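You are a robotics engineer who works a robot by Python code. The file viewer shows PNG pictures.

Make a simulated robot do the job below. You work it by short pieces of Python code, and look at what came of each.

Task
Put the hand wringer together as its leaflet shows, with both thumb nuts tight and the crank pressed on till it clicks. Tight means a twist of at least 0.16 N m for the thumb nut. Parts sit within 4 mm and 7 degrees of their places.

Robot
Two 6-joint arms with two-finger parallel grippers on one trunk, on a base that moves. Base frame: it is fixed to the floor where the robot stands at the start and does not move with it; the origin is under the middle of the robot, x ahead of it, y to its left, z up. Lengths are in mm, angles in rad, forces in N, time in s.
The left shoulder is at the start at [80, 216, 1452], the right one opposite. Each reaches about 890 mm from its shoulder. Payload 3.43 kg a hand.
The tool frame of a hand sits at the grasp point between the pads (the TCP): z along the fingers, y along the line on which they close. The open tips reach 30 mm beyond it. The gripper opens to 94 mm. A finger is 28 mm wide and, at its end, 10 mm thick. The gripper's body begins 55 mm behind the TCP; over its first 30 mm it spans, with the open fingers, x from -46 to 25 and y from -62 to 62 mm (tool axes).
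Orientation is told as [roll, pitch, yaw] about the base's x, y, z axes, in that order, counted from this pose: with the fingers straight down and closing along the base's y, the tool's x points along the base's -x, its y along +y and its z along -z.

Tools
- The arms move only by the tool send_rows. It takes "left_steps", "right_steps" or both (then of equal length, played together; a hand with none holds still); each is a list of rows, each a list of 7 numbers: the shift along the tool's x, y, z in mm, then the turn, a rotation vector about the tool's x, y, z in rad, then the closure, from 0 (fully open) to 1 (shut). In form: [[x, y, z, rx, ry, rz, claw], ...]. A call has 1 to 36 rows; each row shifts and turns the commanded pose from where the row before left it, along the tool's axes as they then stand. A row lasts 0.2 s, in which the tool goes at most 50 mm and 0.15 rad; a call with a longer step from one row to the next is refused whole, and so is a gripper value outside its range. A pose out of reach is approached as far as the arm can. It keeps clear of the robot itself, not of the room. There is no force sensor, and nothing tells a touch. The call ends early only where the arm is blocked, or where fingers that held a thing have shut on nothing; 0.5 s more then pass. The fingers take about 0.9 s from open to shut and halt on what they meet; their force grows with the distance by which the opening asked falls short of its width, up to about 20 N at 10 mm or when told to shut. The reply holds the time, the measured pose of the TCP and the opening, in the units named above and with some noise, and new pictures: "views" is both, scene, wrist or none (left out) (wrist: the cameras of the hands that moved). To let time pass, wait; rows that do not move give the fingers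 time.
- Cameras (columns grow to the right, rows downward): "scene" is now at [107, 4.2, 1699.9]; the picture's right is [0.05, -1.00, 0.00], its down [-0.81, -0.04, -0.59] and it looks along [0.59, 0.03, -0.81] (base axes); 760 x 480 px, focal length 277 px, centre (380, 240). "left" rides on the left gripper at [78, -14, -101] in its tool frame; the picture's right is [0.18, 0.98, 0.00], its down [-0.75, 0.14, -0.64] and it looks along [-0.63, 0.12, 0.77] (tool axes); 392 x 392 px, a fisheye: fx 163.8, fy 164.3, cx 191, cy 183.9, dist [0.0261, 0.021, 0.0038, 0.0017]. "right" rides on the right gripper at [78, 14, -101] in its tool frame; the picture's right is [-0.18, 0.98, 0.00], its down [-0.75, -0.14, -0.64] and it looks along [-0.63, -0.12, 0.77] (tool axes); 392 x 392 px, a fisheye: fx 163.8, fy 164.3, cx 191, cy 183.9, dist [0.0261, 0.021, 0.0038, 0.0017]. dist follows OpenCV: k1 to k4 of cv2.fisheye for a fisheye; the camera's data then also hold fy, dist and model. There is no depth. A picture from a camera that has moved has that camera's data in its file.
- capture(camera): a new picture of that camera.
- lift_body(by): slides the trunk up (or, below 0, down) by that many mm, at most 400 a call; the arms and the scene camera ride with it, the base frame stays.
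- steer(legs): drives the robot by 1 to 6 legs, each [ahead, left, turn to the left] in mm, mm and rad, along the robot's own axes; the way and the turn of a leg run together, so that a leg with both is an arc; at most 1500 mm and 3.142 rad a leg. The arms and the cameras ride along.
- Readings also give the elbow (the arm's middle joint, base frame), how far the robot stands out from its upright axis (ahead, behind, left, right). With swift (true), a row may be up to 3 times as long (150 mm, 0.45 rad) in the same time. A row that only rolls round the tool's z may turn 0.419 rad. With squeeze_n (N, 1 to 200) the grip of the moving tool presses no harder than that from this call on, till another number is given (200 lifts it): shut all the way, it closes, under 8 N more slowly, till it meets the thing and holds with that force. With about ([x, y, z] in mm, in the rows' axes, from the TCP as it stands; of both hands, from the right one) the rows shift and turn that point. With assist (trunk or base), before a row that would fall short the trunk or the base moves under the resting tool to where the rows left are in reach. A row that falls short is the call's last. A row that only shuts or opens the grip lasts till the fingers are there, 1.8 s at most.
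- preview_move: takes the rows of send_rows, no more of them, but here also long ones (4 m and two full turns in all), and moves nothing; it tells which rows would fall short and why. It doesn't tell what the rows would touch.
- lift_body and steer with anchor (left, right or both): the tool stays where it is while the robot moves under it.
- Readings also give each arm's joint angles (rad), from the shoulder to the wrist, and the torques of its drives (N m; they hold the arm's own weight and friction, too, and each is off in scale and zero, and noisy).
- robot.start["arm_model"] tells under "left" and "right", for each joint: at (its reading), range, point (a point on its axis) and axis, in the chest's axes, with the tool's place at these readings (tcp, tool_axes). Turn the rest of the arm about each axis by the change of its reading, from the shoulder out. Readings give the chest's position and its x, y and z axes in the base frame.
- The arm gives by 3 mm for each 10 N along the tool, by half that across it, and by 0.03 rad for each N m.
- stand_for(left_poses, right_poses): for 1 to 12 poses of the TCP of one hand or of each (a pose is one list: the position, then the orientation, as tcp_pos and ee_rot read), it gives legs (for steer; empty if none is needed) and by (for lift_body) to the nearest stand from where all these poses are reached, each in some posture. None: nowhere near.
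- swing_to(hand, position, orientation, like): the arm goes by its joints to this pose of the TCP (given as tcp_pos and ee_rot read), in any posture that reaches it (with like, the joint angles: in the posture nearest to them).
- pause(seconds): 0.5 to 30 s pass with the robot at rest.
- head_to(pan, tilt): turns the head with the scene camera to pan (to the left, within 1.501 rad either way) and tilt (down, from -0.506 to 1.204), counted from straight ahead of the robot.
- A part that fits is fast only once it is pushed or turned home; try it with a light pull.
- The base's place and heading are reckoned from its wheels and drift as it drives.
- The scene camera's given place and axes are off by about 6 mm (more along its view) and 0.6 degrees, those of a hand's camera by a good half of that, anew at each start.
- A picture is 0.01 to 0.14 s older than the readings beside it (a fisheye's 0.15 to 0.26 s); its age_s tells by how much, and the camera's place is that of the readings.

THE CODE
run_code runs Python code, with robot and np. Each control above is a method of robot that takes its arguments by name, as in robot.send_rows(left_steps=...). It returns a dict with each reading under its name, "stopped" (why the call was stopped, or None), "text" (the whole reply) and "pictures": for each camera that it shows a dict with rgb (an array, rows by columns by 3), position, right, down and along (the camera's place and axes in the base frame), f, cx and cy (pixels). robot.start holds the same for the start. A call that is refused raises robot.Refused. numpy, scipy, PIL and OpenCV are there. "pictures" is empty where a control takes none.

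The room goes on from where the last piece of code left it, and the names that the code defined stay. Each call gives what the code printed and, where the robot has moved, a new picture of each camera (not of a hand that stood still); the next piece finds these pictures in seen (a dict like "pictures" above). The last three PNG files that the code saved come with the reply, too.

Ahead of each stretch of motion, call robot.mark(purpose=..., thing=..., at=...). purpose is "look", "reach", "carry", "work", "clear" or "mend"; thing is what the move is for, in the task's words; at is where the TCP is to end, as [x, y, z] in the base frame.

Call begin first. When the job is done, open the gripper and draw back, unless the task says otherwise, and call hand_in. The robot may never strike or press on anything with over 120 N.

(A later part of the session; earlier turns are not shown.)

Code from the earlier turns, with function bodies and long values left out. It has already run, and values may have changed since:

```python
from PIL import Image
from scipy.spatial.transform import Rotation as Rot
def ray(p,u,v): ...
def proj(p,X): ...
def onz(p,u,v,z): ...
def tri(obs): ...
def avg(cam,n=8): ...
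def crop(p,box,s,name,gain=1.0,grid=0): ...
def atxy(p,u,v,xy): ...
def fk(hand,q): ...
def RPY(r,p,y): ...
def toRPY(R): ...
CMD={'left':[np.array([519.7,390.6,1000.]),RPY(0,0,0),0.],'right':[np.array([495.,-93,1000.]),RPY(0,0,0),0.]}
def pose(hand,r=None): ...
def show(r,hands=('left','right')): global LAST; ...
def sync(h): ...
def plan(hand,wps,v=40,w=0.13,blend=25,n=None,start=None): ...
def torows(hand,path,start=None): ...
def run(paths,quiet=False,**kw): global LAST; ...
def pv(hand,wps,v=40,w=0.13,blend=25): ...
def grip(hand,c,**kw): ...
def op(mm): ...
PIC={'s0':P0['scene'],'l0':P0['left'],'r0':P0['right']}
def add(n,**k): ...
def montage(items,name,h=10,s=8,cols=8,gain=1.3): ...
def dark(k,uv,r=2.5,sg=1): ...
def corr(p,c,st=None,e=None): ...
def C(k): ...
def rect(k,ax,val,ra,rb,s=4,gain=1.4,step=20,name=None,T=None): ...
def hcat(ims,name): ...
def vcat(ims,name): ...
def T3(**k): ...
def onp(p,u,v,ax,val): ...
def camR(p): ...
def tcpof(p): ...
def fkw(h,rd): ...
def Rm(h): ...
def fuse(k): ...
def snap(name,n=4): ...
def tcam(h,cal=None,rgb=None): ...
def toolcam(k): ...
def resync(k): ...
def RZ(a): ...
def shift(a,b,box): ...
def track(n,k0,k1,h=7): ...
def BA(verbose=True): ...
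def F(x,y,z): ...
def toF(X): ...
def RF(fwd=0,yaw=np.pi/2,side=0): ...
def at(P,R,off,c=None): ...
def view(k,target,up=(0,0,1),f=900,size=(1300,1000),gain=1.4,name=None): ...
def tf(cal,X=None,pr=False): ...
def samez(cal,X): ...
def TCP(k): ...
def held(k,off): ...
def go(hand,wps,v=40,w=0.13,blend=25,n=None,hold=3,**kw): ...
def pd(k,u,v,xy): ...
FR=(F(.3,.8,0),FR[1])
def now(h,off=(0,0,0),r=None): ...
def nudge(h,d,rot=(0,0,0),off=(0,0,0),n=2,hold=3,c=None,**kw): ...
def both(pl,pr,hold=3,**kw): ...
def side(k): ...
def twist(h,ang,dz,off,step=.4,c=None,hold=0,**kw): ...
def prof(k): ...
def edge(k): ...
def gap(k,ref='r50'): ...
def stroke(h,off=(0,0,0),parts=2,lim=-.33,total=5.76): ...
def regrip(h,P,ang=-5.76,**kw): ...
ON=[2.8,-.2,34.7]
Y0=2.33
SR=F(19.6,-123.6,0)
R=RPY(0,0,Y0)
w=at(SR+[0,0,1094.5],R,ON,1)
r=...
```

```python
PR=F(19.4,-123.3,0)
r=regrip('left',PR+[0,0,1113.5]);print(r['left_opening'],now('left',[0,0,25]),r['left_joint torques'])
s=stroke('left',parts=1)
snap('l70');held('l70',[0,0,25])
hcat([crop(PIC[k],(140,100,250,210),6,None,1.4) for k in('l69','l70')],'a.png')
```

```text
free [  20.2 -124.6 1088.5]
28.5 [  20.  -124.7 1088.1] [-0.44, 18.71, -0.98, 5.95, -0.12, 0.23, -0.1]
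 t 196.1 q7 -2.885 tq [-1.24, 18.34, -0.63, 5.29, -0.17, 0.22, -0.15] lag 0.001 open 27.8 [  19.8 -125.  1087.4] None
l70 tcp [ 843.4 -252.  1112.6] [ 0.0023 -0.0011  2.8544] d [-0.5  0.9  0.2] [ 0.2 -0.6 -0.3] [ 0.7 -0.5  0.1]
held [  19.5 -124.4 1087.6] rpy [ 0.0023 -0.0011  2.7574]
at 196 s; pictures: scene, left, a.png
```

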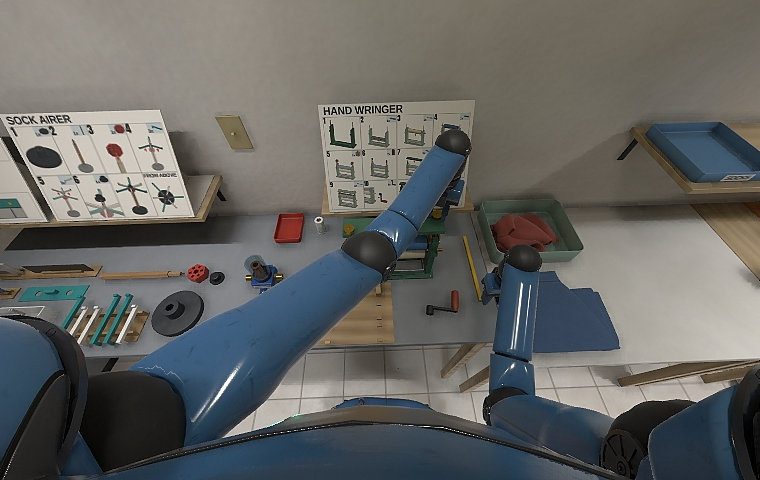

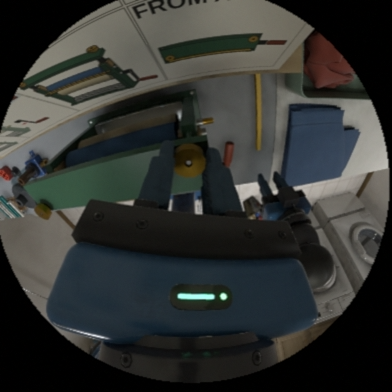

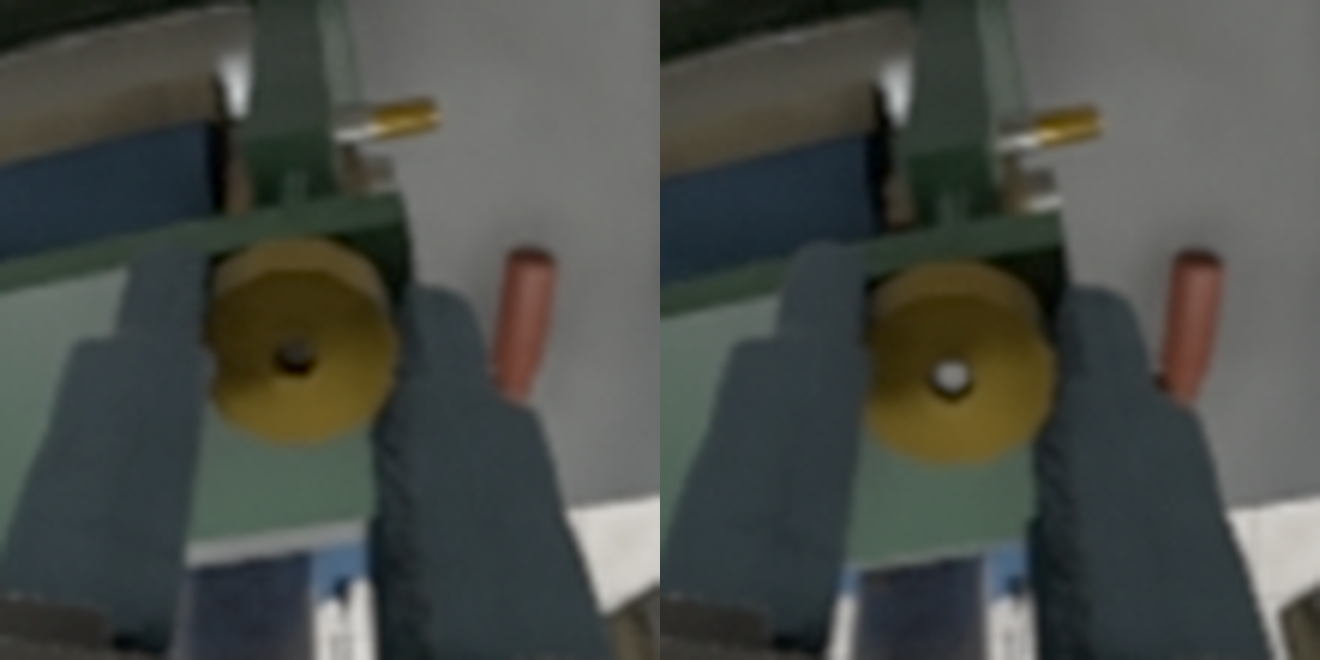

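```python
for z,parts in((1113,1),(1112.5,2)):
    r=regrip('left',PR+[0,0,z]);print(r['left_opening'],now('left',[0,0,25]),r['left_joint torques'])
    s=stroke('left',parts=parts)
    if s: break
snap('l71');held('l71',[0,0,25])
hcat([crop(PIC[k],(140,100,250,210),6,None,1.4) for k in('l70','l71')],'a.png')
```

```text
free [  18.2 -124.  1087.7]
28.8 [  18.7 -124.  1088.3] [-1.51, 17.73, -1.04, 5.78, 0.2, -0.13, -0.16]
 t 204.0 q7 -2.889 tq [-1.9, 16.52, -0.84, 4.57, 0.0, 0.13, -0.12] lag -0.002 open 28.0 [  18.6 -124.1 1087.3] None
free [  19.2 -124.2 1086.3]
28.6 [  19.6 -124.4 1086.1] [-1.18, 17.84, -0.6, 5.66, 0.03, -0.11, -0.08]
 t 210.7 q7 -0.014 tq [-0.99, 16.92, -0.31, 4.76, -0.08, -0.88, -0.09] lag -0.007 open 28.0 [  20.  -124.3 1085.7] None
 t 212.7 q7 -2.887 tq [-2.1, 17.42, -0.64, 4.54, 0.18, -0.39, -0.16] lag -0.001 open 28.0 [  19.6 -124.1 1085. ] None
l71 tcp [ 842.9 -251.2 1110.2] [0.0013 0.0014 2.8515] d [-0.8  0.6  0.3] [ 0.8 -0.1 -0.4] [-0.  -1.1  0.2]
held [  19.1 -123.6 1085.2] rpy [0.0013 0.0014 2.7545]
at 213 s; pictures: scene, a.png
```

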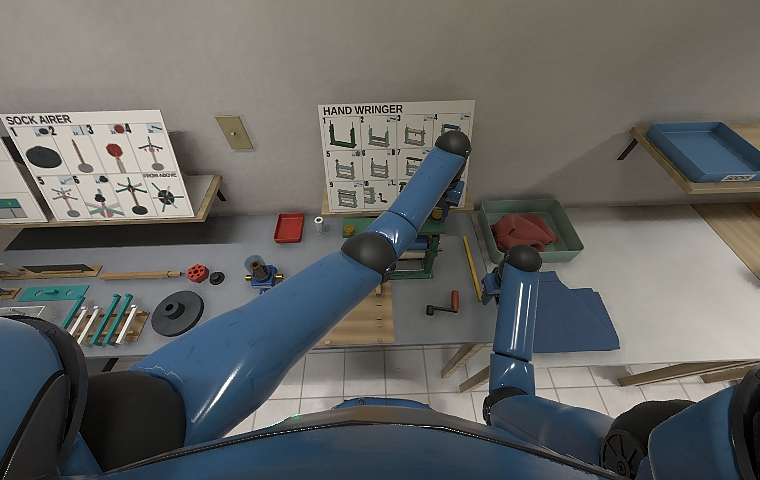

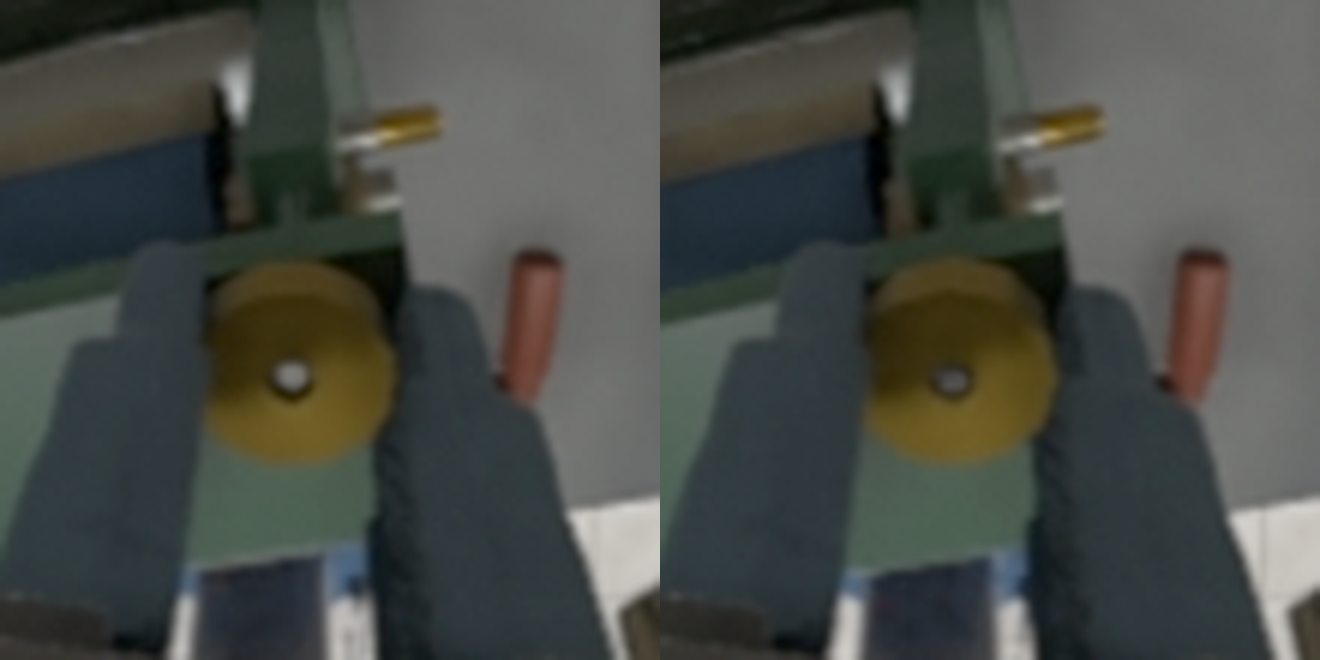

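```python
r=regrip('left',PR+[0,0,1112.3]);print(r['left_opening'],now('left',[0,0,25]),r['left_joint torques'])
def part(h,a):
    r=twist(h,a,-a/6.283,(0,0,0),step=.412,quiet=True)
    tq=r[h+'_joint torques'];lag=Rot.from_matrix(pose(h,r)[1].T@CMD[h][1]).as_rotvec()[2]
    print(' t',r['clock'],'q7',r[h+'_joint angles'][6],'tq',tq,'lag',round(lag,3),'open',r[h+'_opening'],now(h,[0,0,25]),r['stopped'])
    return tq[6]<-.3 or lag>.015 or r[h+'_opening']>29.0 or bool(r['stopped'])
for a in (1.64,.82,.82,.82,.82,.82):
    if part('left',a): print('seated?');break
snap('l72');held('l72',[0,0,25])
hcat([crop(PIC[k],(140,100,250,210),6,None,1.4) for k in('l71','l72')],'a.png')
```

```text
free [  18.5 -125.  1084.3]
28.5 [  19.7 -123.7 1085.5] [-1.77, 16.87, -1.04, 5.56, 0.19, -0.53, -0.07]
 t 218.9 q7 1.23 tq [-1.84, 16.96, -0.61, 4.75, 0.36, -0.62, -0.18] lag -0.004 open 28.1 [  20.3 -123.6 1085.3] None
 t 219.8 q7 0.414 tq [-1.8, 16.89, -0.89, 5.09, 0.18, -0.64, -0.1] lag 0.0 open 28.1 [  19.7 -124.2 1084.8] None
 t 220.6 q7 -0.407 tq [-1.07, 17.27, -0.74, 5.74, -0.19, -0.07, -0.17] lag -0.001 open 28.1 [  19.6 -124.4 1084.9] None
 t 221.5 q7 -1.23 tq [-1.35, 17.69, -0.65, 5.01, -0.02, 0.09, -0.3] lag -0.004 open 29.4 [  19.3 -124.  1084.6] None
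seated?
l72 tcp [ 842.9 -251.4 1110. ] [-0.0037 -0.0028 -1.7737] d [-0.6  0.2  0.7] [ 0.7  0.5 -0.6] [-0.3 -1.3 -0.2]
held [  19.  -123.8 1085. ] rpy [-0.0037 -0.0028 -1.8707]
at 221 s; pictures: scene, left, a.png
```

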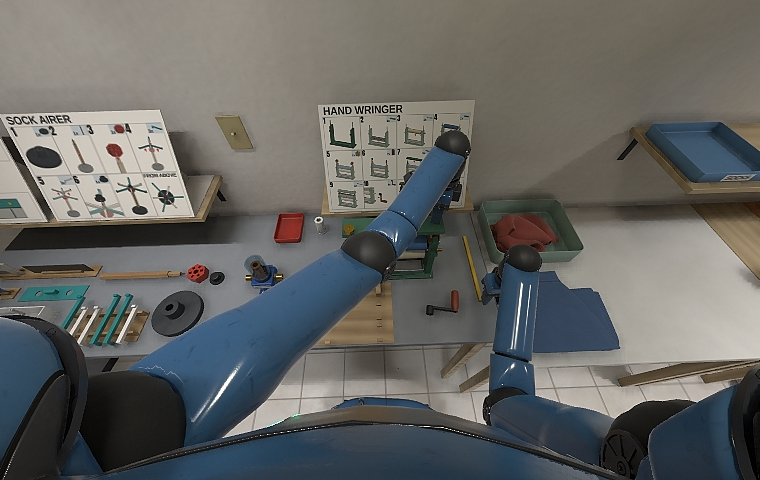

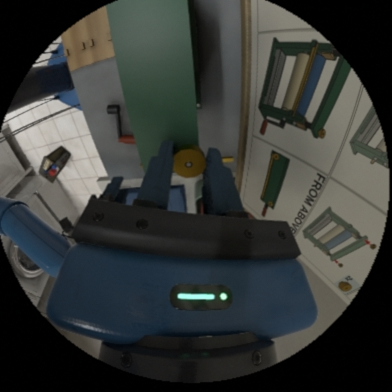

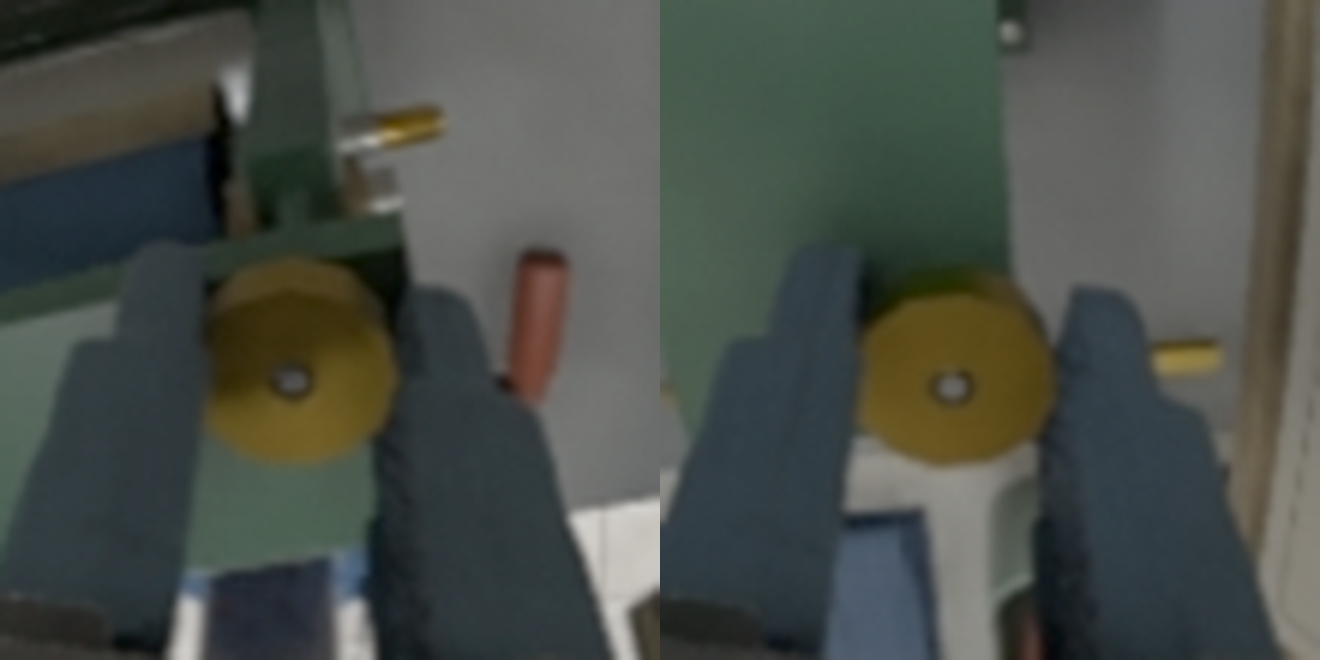

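```python
for a in (.2,.1,.1,.1):
    r=twist('left',a,0,(0,0,0),step=.412,quiet=True)
    tq=r['left_joint torques'];lag=Rot.from_matrix(pose('left',r)[1].T@CMD['left'][1]).as_rotvec()[2]
    print(' t',r['clock'],'q7',r['left_joint angles'][6],'tq',tq,'lag',round(lag,3),'open',r['left_opening'])
    if tq[6]<=-.42: break
snap('l73');held('l73',[0,0,25])
hcat([crop(PIC[k],(140,100,250,210),6,None,1.4) for k in('l72','l73')],'a.png')
```

```text
t 222.0 q7 -1.428 tq [-2.12, 17.26, -0.95, 4.98, 0.23, -0.49, -0.16] lag -0.001 open 29.0
 t 222.5 q7 -1.529 tq [-1.55, 17.97, -0.78, 5.89, 0.19, -0.43, -0.06] lag -0.003 open 28.0
 t 223.0 q7 -1.62 tq [-2.42, 17.95, -0.67, 5.28, 0.32, -0.66, -0.44] lag 0.008 open 28.4
l73 tcp [ 843.1 -251.7 1109.3] [ 0.0052  0.0007 -2.1632] d [-1.   0.6  0.3] [ 1.  -0.7 -0.6] [0.  0.1 0.6]
held [  19.4 -124.2 1084.3] rpy [ 0.0052  0.0007 -2.2602]
at 223 s; pictures: scene, left, a.png
```

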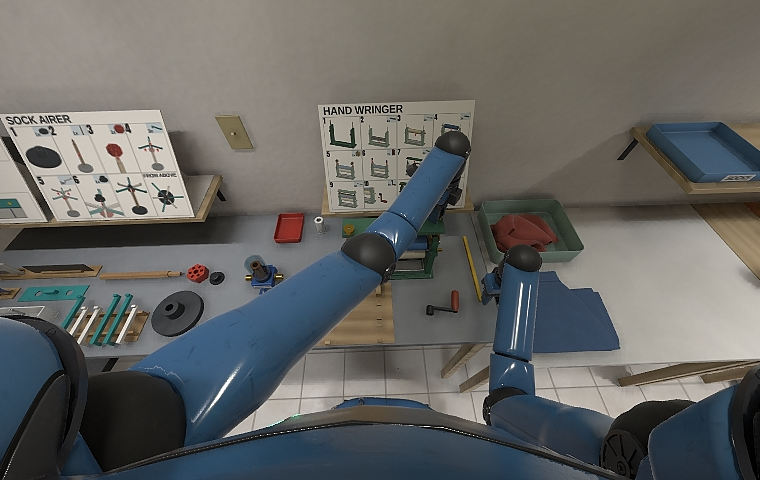

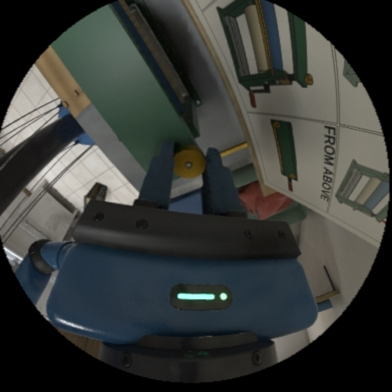

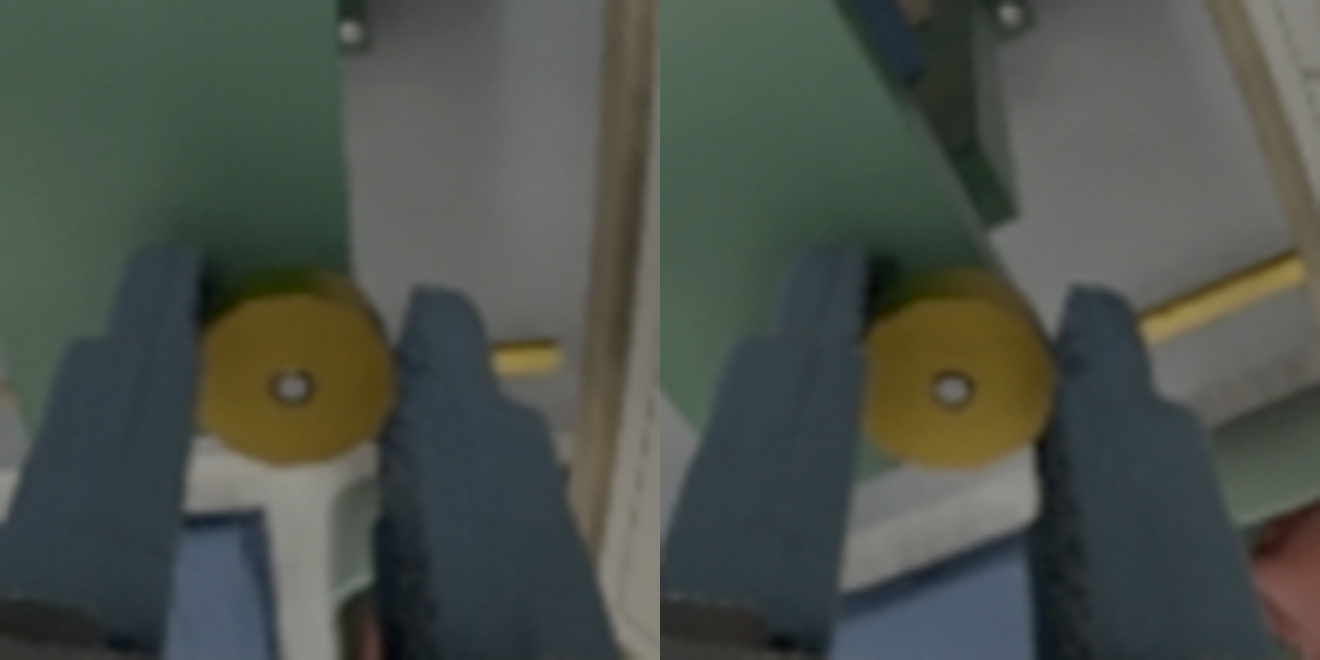

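```python
for k,p in PIC.items():
    c=C(k);print(k,p['stand'],toF(c['position']).round(0),end=' | ')
print()
def vis(X,n=12):
    out=[]
    for k,p in PIC.items():
        c=C(k);d=np.array(X)-c['position'];ang=np.arccos(d@c['along']/np.linalg.norm(d))
        if ang<1.15: out.append((round(np.linalg.norm(d)/c['f'],2),k,round(ang,2),toF(c['position']).round(0).tolist()))
    return sorted(out)[:n]
for X in (F(-38,-125,980),F(-38,125,980)):
    print(X)
    for o in vis(X,60): print(o)
```

```text
)
(np.float64(1.01), 'r26', np.float64(0.43), [-79.0, -107.0, 1140.0])
(np.float64(1.07), 'r14', np.float64(1.0), [-29.0, -78.0, 1149.0])
(np.float64(1.07), 'r19', np.float64(1.01), [-26.0, -77.0, 1148.0])
(np.float64(1.15), 'r43', np.float64(0.72), [-16.0, -128.0, 1167.0])
(np.float64(1.17), 'r42', np.float64(0.72), [-17.0, -127.0, 1171.0])
(np.float64(1.19), 'r32', np.float64(0.49), [-77.0, -110.0, 1171.0])
(np.float64(1.19), 'r33', np.float64(0.49), [-77.0, -110.0, 1171.0])
(np.float64(1.21), 'r31', np.float64(0.5), [-78.0, -110.0, 1174.0])
(np.float64(1.23), 'r24', np.float64(0.51), [-76.0, -107.0, 1178.0])
(np.float64(1.31), 'r62', np.float64(0.63), [-229.0, -43.0, 1037.0])
(np.float64(1.31), 'r64', np.float64(0.63), [-228.0, -44.0, 1036.0])
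(np.float64(1.32), 'r30', np.float64(0.51), [-79.0, -110.0, 1192.0])
(np.float64(1.35), 'r41', np.float64(0.72), [-16.0, -128.0, 1201.0])
(np.float64(1.38), 'r40', np.float64(0.72), [-18.0, -126.0, 1205.0])
(np.float64(1.45), 'r53', np.float64(0.39), [-228.0, -44.0, 1098.0])
(np.float64(1.45), 'r550', np.float64(0.39), [-228.0, -44.0, 1098.0])
(np.float64(1.45), 'r551', np.float64(0.39), [-228.0, -44.0, 1098.0])
(np.float64(1.45), 'r56', np.float64(0.39), [-228.0, -44.0, 1098.0])
(np.float64(1.46), 'r44', np.float64(0.39), [-229.0, -44.0, 1098.0])
(np.float64(1.46), 'r46', np.float64(0.39), [-229.0, -44.0, 1098.0])
(np.float64(1.46), 'r47', np.float64(0.39), [-229.0, -44.0, 1098.0])
(np.float64(1.46), 'r48', np.float64(0.39), [-229.0, -44.0, 1098.0])
(np.float64(1.46), 'r49', np.float64(0.39), [-229.0, -44.0, 1098.0])
(np.float64(1.46), 'r50', np.float64(0.39), [-229.0, -43.0, 1098.0])
(np.float64(1.46), 'r51', np.float64(0.39), [-229.0, -43.0, 1098.0])
(np.float64(1.46), 'r52', np.float64(0.39), [-229.0, -44.0, 1098.0])
(np.float64(1.46), 'r54', np.float64(0.39), [-229.0, -43.0, 1098.0])
(np.float64(1.46), 'r59', np.float64(0.39), [-229.0, -43.0, 1098.0])
(np.float64(1.46), 'r61', np.float64(0.39), [-229.0, -43.0, 1097.0])
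(np.float64(1.48), 'r39', np.float64(0.73), [-24.0, -128.0, 1222.0])
(np.float64(1.53), 'r13', np.float64(0.94), [-32.0, -76.0, 1226.0])
(np.float64(1.54), 'l72', np.float64(0.42), [30.0, -47.0, 1211.0])
(np.float64(1.58), 'l73', np.float64(0.34), [57.0, -57.0, 1210.0])
(np.float64(1.59), 'r65', np.float64(0.91), [-247.0, -271.0, 1036.0])
(np.float64(1.59), 'r66', np.float64(0.91), [-247.0, -270.0, 1036.0])
(np.float64(1.63), 'l68', np.float64(0.27), [73.0, -174.0, 1218.0])
(np.float64(1.63), 'l71', np.float64(0.18), [94.0, -140.0, 1211.0])
(np.float64(1.64), 'l70', np.float64(0.18), [95.0, -141.0, 1213.0])
(np.float64(1.65), 'l69', np.float64(0.19), [91.0, -139.0, 1217.0])
(np.float64(1.71), 'l67', np.float64(0.29), [74.0, -174.0, 1232.0])
(np.float64(1.72), 'r27', np.float64(0.83), [-306.0, -41.0, 995.0])
(np.float64(1.74), 'r29', np.float64(0.91), [-309.0, -39.0, 967.0])
(np.float64(1.76), 'l29', np.float64(1.13), [-82.0, 110.0, 1142.0])
(np.float64(1.78), 'l28', np.float64(1.13), [-81.0, 112.0, 1142.0])
(np.float64(1.8), 'l66', np.float64(0.31), [73.0, -175.0, 1249.0])
(np.float64(1.88), 'l34', np.float64(1.09), [-78.0, 111.0, 1174.0])
(np.float64(1.88), 'l35', np.float64(1.09), [-77.0, 111.0, 1174.0])
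(np.float64(1.93), 'l27', np.float64(1.06), [-82.0, 114.0, 1182.0])
(np.float64(1.94), 'l50', np.float64(1.15), [35.0, 72.0, 1218.0])
(np.float64(1.95), 'l49', np.float64(1.14), [35.0, 72.0, 1220.0])
(np.float64(1.97), 'l33', np.float64(1.05), [-75.0, 113.0, 1194.0])
(np.float64(1.97), 'l48', np.float64(1.14), [35.0, 73.0, 1224.0])
(np.float64(1.99), 'l47', np.float64(1.13), [36.0, 72.0, 1229.0])
(np.float64(2.07), 'l55', np.float64(0.93), [55.0, 106.0, 1211.0])
(np.float64(2.07), 'l57', np.float64(0.93), [56.0, 107.0, 1209.0])
(np.float64(2.08), 'l56', np.float64(0.93), [56.0, 107.0, 1209.0])
(np.float64(2.09), 'l46', np.float64(1.1), [37.0, 72.0, 1250.0])
[761.9667118   -9.34577246 980.        ]
(np.float64(0.84), 'r36', np.float64(0.72), [-99.0, 5.0, 1007.0])
(np.float64(0.84), 'r37', np.float64(1.01), [-100.0, 3.0, 965.0])
(np.float64(0.85), 'r38', np.float64(0.81), [-103.0, 2.0, 993.0])
(np.float64(0.98), 'r11', np.float64(0.97), [-176.0, 50.0, 1016.0])
(np.float64(1.03), 'l28', np.float64(0.43), [-81.0, 112.0, 1142.0])
(np.float64(1.03), 'l29', np.float64(0.43), [-82.0, 110.0, 1142.0])
(np.float64(1.2), 'r9', np.float64(0.91), [-11.0, -68.0, 958.0])
(np.float64(1.21), 'l34', np.float64(0.49), [-78.0, 111.0, 1174.0])
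(np.float64(1.21), 'l35', np.float64(0.49), [-77.0, 111.0, 1174.0])
(np.float64(1.21), 'r10', np.float64(0.65), [-15.0, -70.0, 1008.0])
(np.float64(1.21), 'r8', np.float64(0.86), [-17.0, -72.0, 964.0])
(np.float64(1.26), 'l27', np.float64(0.47), [-82.0, 114.0, 1182.0])
(np.float64(1.3), 'r15', np.float64(0.58), [-22.0, -76.0, 1050.0])
(np.float64(1.3), 'r16', np.float64(0.59), [-22.0, -77.0, 1048.0])
(np.float64(1.33), 'l33', np.float64(0.52), [-75.0, 113.0, 1194.0])
(np.float64(1.34), 'r17', np.float64(1.15), [-242.0, 50.0, 1005.0])
(np.float64(1.39), 'r6', np.float64(0.58), [-139.0, -72.0, 1033.0])
(np.float64(1.39), 'r7', np.float64(0.58), [-139.0, -72.0, 1033.0])
(np.float64(1.44), 'r20', np.float64(0.41), [-24.0, -79.0, 1097.0])
(np.float64(1.44), 'r21', np.float64(0.42), [-24.0, -80.0, 1096.0])
(np.float64(1.48), 'l51', np.float64(0.47), [-95.0, 126.0, 1216.0])
(np.float64(1.52), 'l56', np.float64(0.3), [56.0, 107.0, 1209.0])
(np.float64(1.52), 'l57', np.float64(0.3), [56.0, 107.0, 1209.0])
(np.float64(1.52), 'l58', np.float64(0.33), [39.0, 172.0, 1213.0])
(np.float64(1.53), 'l55', np.float64(0.31), [55.0, 106.0, 1211.0])
(np.float64(1.53), 'l60', np.float64(0.33), [44.0, 167.0, 1213.0])
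(np.float64(1.54), 'l54', np.float64(0.31), [55.0, 107.0, 1214.0])
(np.float64(1.55), 'l50', np.float64(0.34), [35.0, 72.0, 1218.0])
(np.float64(1.55), 'l52', np.float64(0.32), [53.0, 108.0, 1216.0])
(np.float64(1.57), 'l36', np.float64(0.75), [-17.0, 129.0, 1237.0])
(np.float64(1.57), 'l37', np.float64(0.75), [-17.0, 129.0, 1236.0])
(np.float64(1.57), 'l38', np.float64(0.75), [-17.0, 129.0, 1237.0])
(np.float64(1.57), 'l39', np.float64(0.75), [-16.0, 128.0, 1236.0])
(np.float64(1.57), 'l40', np.float64(0.75), [-17.0, 128.0, 1236.0])
(np.float64(1.57), 'l41', np.float64(0.75), [-17.0, 129.0, 1236.0])
(np.float64(1.57), 'l42', np.float64(0.75), [-18.0, 129.0, 1237.0])
(np.float64(1.57), 'l43', np.float64(0.75), [-17.0, 128.0, 1236.0])
(np.float64(1.57), 'l49', np.float64(0.34), [35.0, 72.0, 1220.0])
(np.float64(1.59), 'l48', np.float64(0.35), [35.0, 73.0, 1224.0])
(np.float64(1.59), 'r62', np.float64(0.98), [-229.0, -43.0, 1037.0])
(np.float64(1.59), 'r64', np.float64(0.98), [-228.0, -44.0, 1036.0])
(np.float64(1.6), 'r19', np.float64(0.29), [-26.0, -77.0, 1148.0])
(np.float64(1.61), 'r14', np.float64(0.28), [-29.0, -78.0, 1149.0])
(np.float64(1.62), 'l47', np.float64(0.35), [36.0, 72.0, 1229.0])
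(np.float64(1.71), 'r44', np.float64(0.82), [-229.0, -44.0, 1098.0])
(np.float64(1.71), 'r46', np.float64(0.82), [-229.0, -44.0, 1098.0])
(np.float64(1.71), 'r47', np.float64(0.82), [-229.0, -44.0, 1098.0])
(np.float64(1.71), 'r48', np.float64(0.82), [-229.0, -44.0, 1098.0])
(np.float64(1.71), 'r49', np.float64(0.82), [-229.0, -44.0, 1098.0])
(np.float64(1.71), 'r50', np.float64(0.82), [-229.0, -43.0, 1098.0])
(np.float64(1.71), 'r51', np.float64(0.82), [-229.0, -43.0, 1098.0])
(np.float64(1.71), 'r53', np.float64(0.82), [-228.0, -44.0, 1098.0])
(np.float64(1.71), 'r54', np.float64(0.81), [-229.0, -43.0, 1098.0])
(np.float64(1.71), 'r550', np.float64(0.82), [-228.0, -44.0, 1098.0])
(np.float64(1.71), 'r551', np.float64(0.82), [-228.0, -44.0, 1098.0])
(np.float64(1.71), 'r56', np.float64(0.82), [-228.0, -44.0, 1098.0])
(np.float64(1.71), 'r59', np.float64(0.82), [-229.0, -43.0, 1098.0])
(np.float64(1.71), 'r61', np.float64(0.82), [-229.0, -43.0, 1097.0])
(np.float64(1.72), 'r52', np.float64(0.82), [-229.0, -44.0, 1098.0])
(np.float64(1.74), 'l46', np.float64(0.38), [37.0, 72.0, 1250.0])
at 223 s; pictures: none, as the robot has not moved
```

```python
print([ (o[1],o[3]) for o in vis(F(-38,-125,980),10)])
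hcat([rect(k,'y',115.5,(955,1005),(-65,-15),s=8,step=10,T=FR,gain=1.8) for k in('r36','r37','r38','r9')],'a.png')
hcat([rect(k,'y',-115.5,(955,1005),(-65,-15),s=8,step=10,T=FR,gain=1.8) for k in('r36','r37','r38')]+[rect('r66','y',-134.3,(955,1005),(-65,-15),s=8,step=10,T=FR,gain=1.8)],'b.png')
vcat([hcat([rect(k,'z',987,(-65,-15),(100,150),s=8,step=10,T=FR,gain=1.8) for k in('l28','l29','l34','l27')],None),hcat([rect(k,'z',987,(-65,-15),(-150,-100),s=8,step=10,T=FR,gain=1.8) for k in('r25','r26','r32','r14')],None)],'c.png')
```

```text
[('r21', [-24.0, -80.0, 1096.0]), ('r20', [-24.0, -79.0, 1097.0]), ('r25', [-78.0, -108.0, 1140.0]), ('r26', [-79.0, -107.0, 1140.0]), ('r14', [-29.0, -78.0, 1149.0]), ('r19', [-26.0, -77.0, 1148.0]), ('r43', [-16.0, -128.0, 1167.0]), ('r42', [-17.0, -127.0, 1171.0]), ('r32', [-77.0, -110.0, 1171.0]), ('r33', [-77.0, -110.0, 1171.0])]
Traceback (most recent call last):
  File "code96", line 4, in <module>
    vcat([hcat([rect(k,'z',987,(-65,-15),(100,150),s=8,step=10,T=FR,gain=1.8) for k in('l28','l29','l34','l27')],None),hcat([rect(k,'z',987,(-65,-15),(-150,-100),s=8,step=10,T=FR,gain=1.8) for k in('r25','r26','r32','r14')],None)],'c.png')
          ~~~~^^^^^^^^^^^^^^^^^^^^^^^^^^^^^^^^^^^^^^^^^^^^^^^^^^^^^^^^^^^^^^^^^^^^^^^^^^^^^^^^^^^^^^^^^^^^^^^^^^^^^^^^
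  File "code10", line 24, in hcat
    M.save(name)
    ~~~~~~^^^^^^
ValueError: unknown file extension:
at 223 s; pictures: a.png, b.png
```

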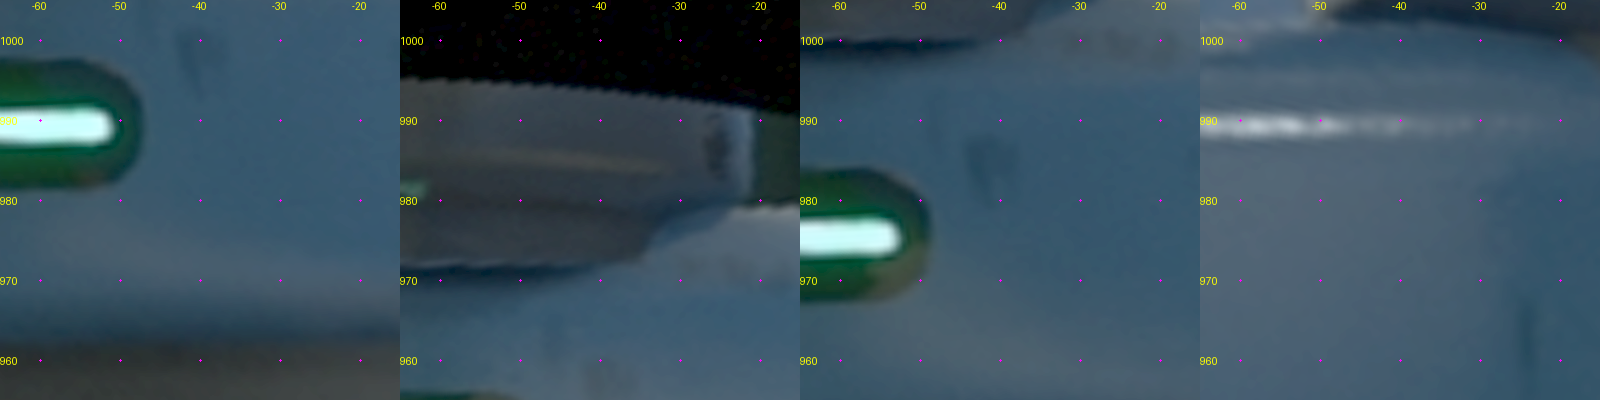

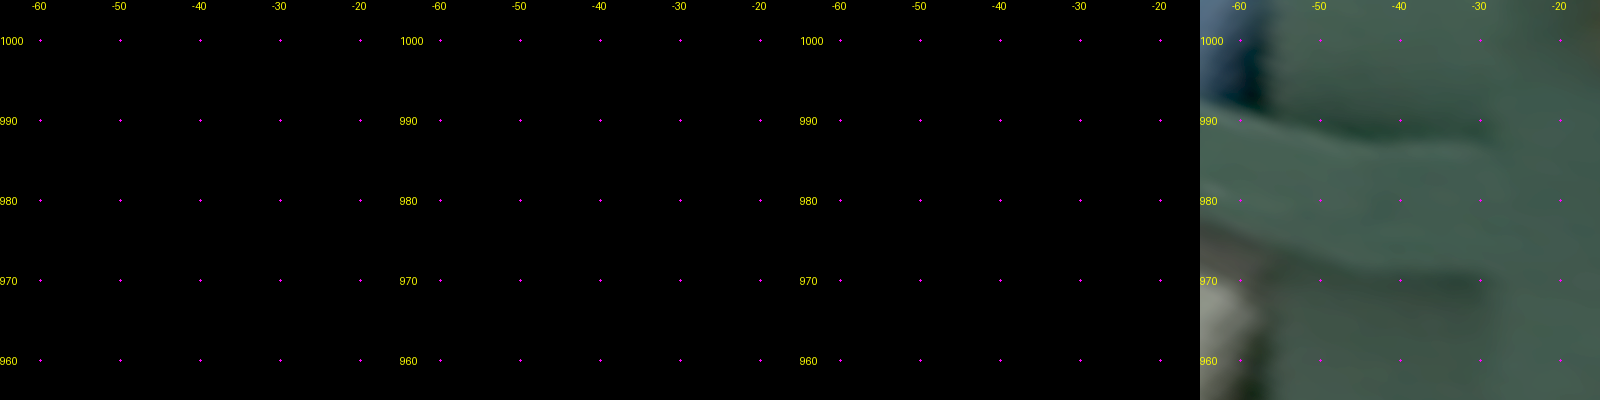

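```python
def gridim(rows,name):
    W=max(sum(i.width for i in r) for r in rows);H=sum(max(i.height for i in r) for r in rows)
    M=Image.new('RGB',(W,H));y=0
    for r in rows:
        x=0
        for i in r: M.paste(i,(x,y));x+=i.width
        y+=max(i.height for i in r)
    M.save(name)
from PIL import ImageOps
def ac(im,lo=40,hi=150):
    a=np.array(im).astype(float);return Image.fromarray(np.clip((a-lo)/(hi-lo)*255,0,255).astype(np.uint8))
gridim([[ac(rect(k,'z',987,(-65,-15),(100,150),s=8,step=10,T=FR,gain=1.8),30,190) for k in('l28','l29','l34','l27')],[ac(rect(k,'z',987,(-65,-15),(-150,-100),s=8,step=10,T=FR,gain=1.8),30,190) for k in('r25','r26','r21','r14')]],'c.png')
gridim([[ac(view(k,F(-38,-125,981),f=1100,size=(500,450),gain=1.8),30,190) for k in('r21','r20','r62')],[ac(view(k,F(-38,y,981),f=1100,size=(500,450),gain=1.8),30,190) for k,y in(('r15',-125),('r10',-125),('r62',125))]],'b.png')
```

```text
at 223 s; pictures: c.png, b.png
```

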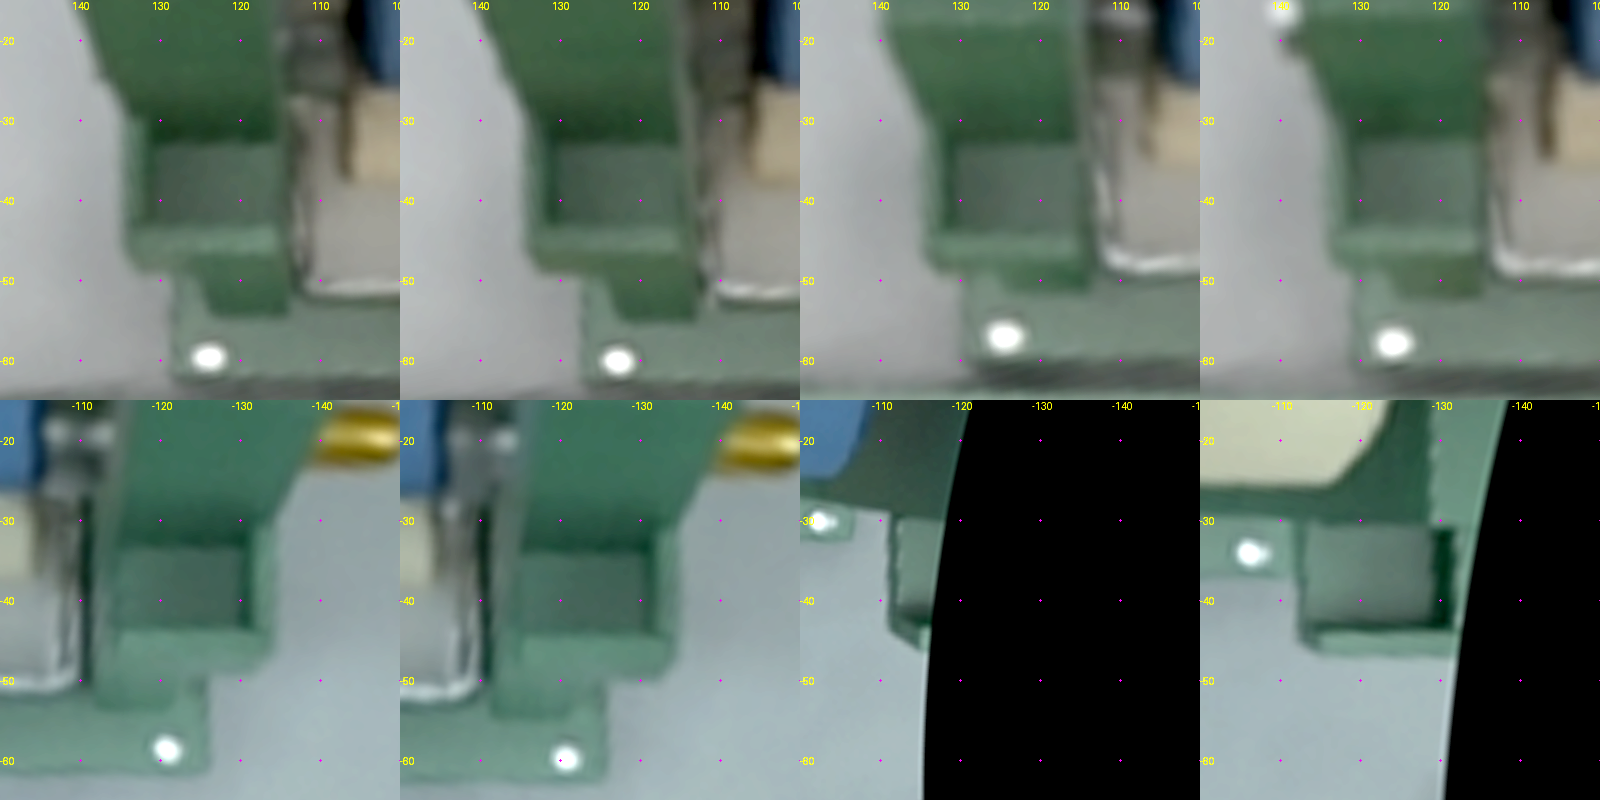

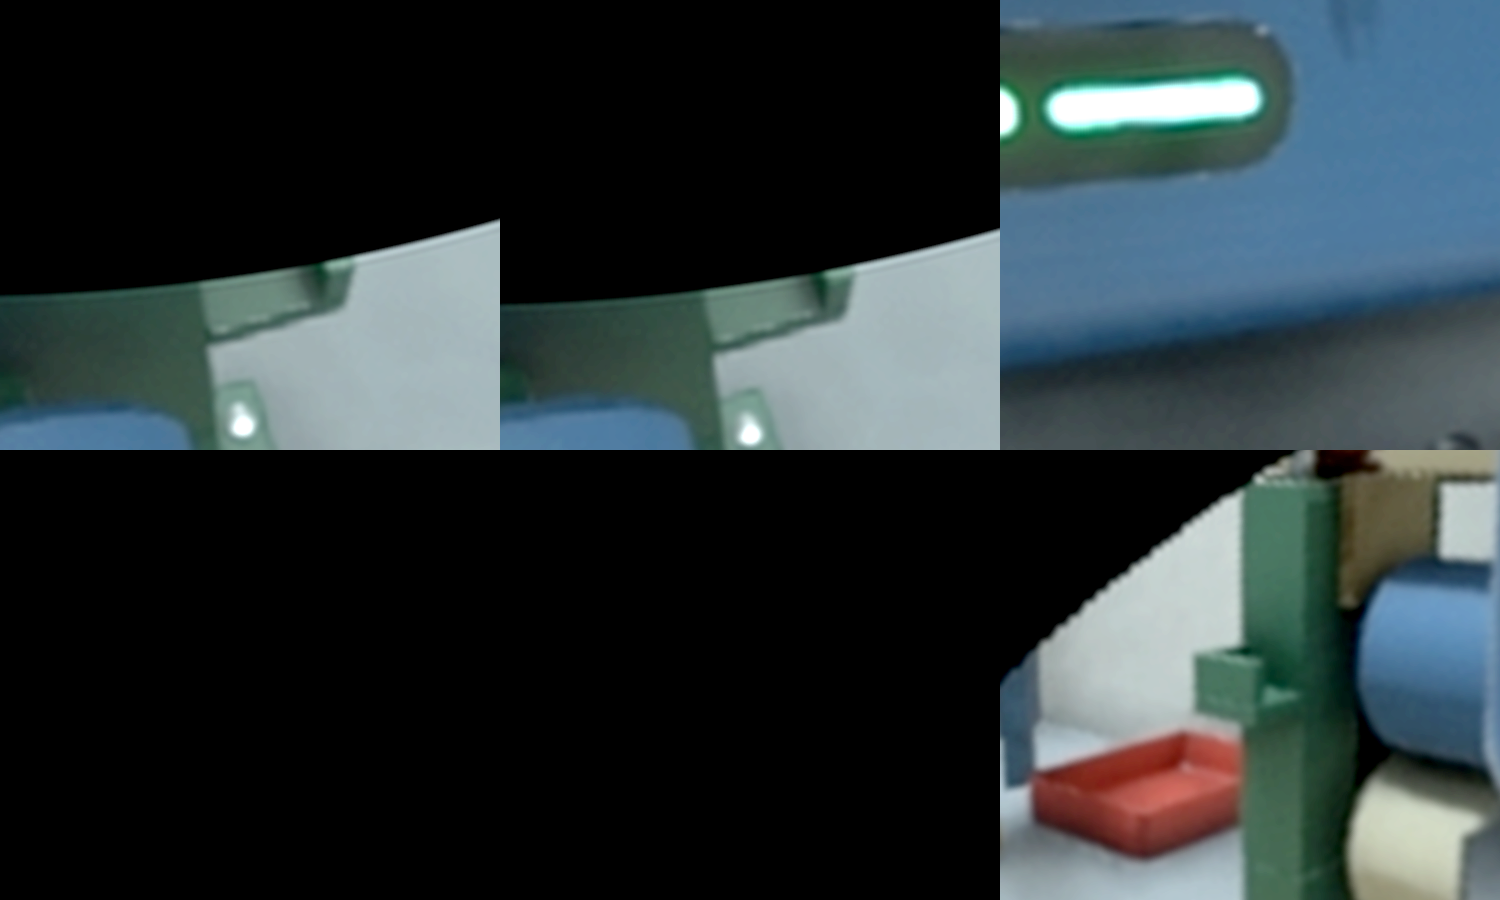

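```python
gridim([[rect(k,'z',832,(-160,150),(-320,-255),s=3.5,step=20,T=FR,gain=1.4) for k in('l66','l68','l69','l70','l71','r66')]],'a.png')
gridim([[rect(k,'z',832,(-155,-115),(-307,-267),s=7,step=10,T=FR,gain=1.4) for k in('l66','l69','l71','r66','r65')],[rect(k,'z',832,(105,145),(-307,-267),s=7,step=10,T=FR,gain=1.4) for k in('l66','l69','l71','r66','l72')]],'b.png')
crop(PIC['r66'],(0,0,392,392),3,'c.png',1.2)
```

```text
at 223 s; pictures: a.png, b.png, c.png
```

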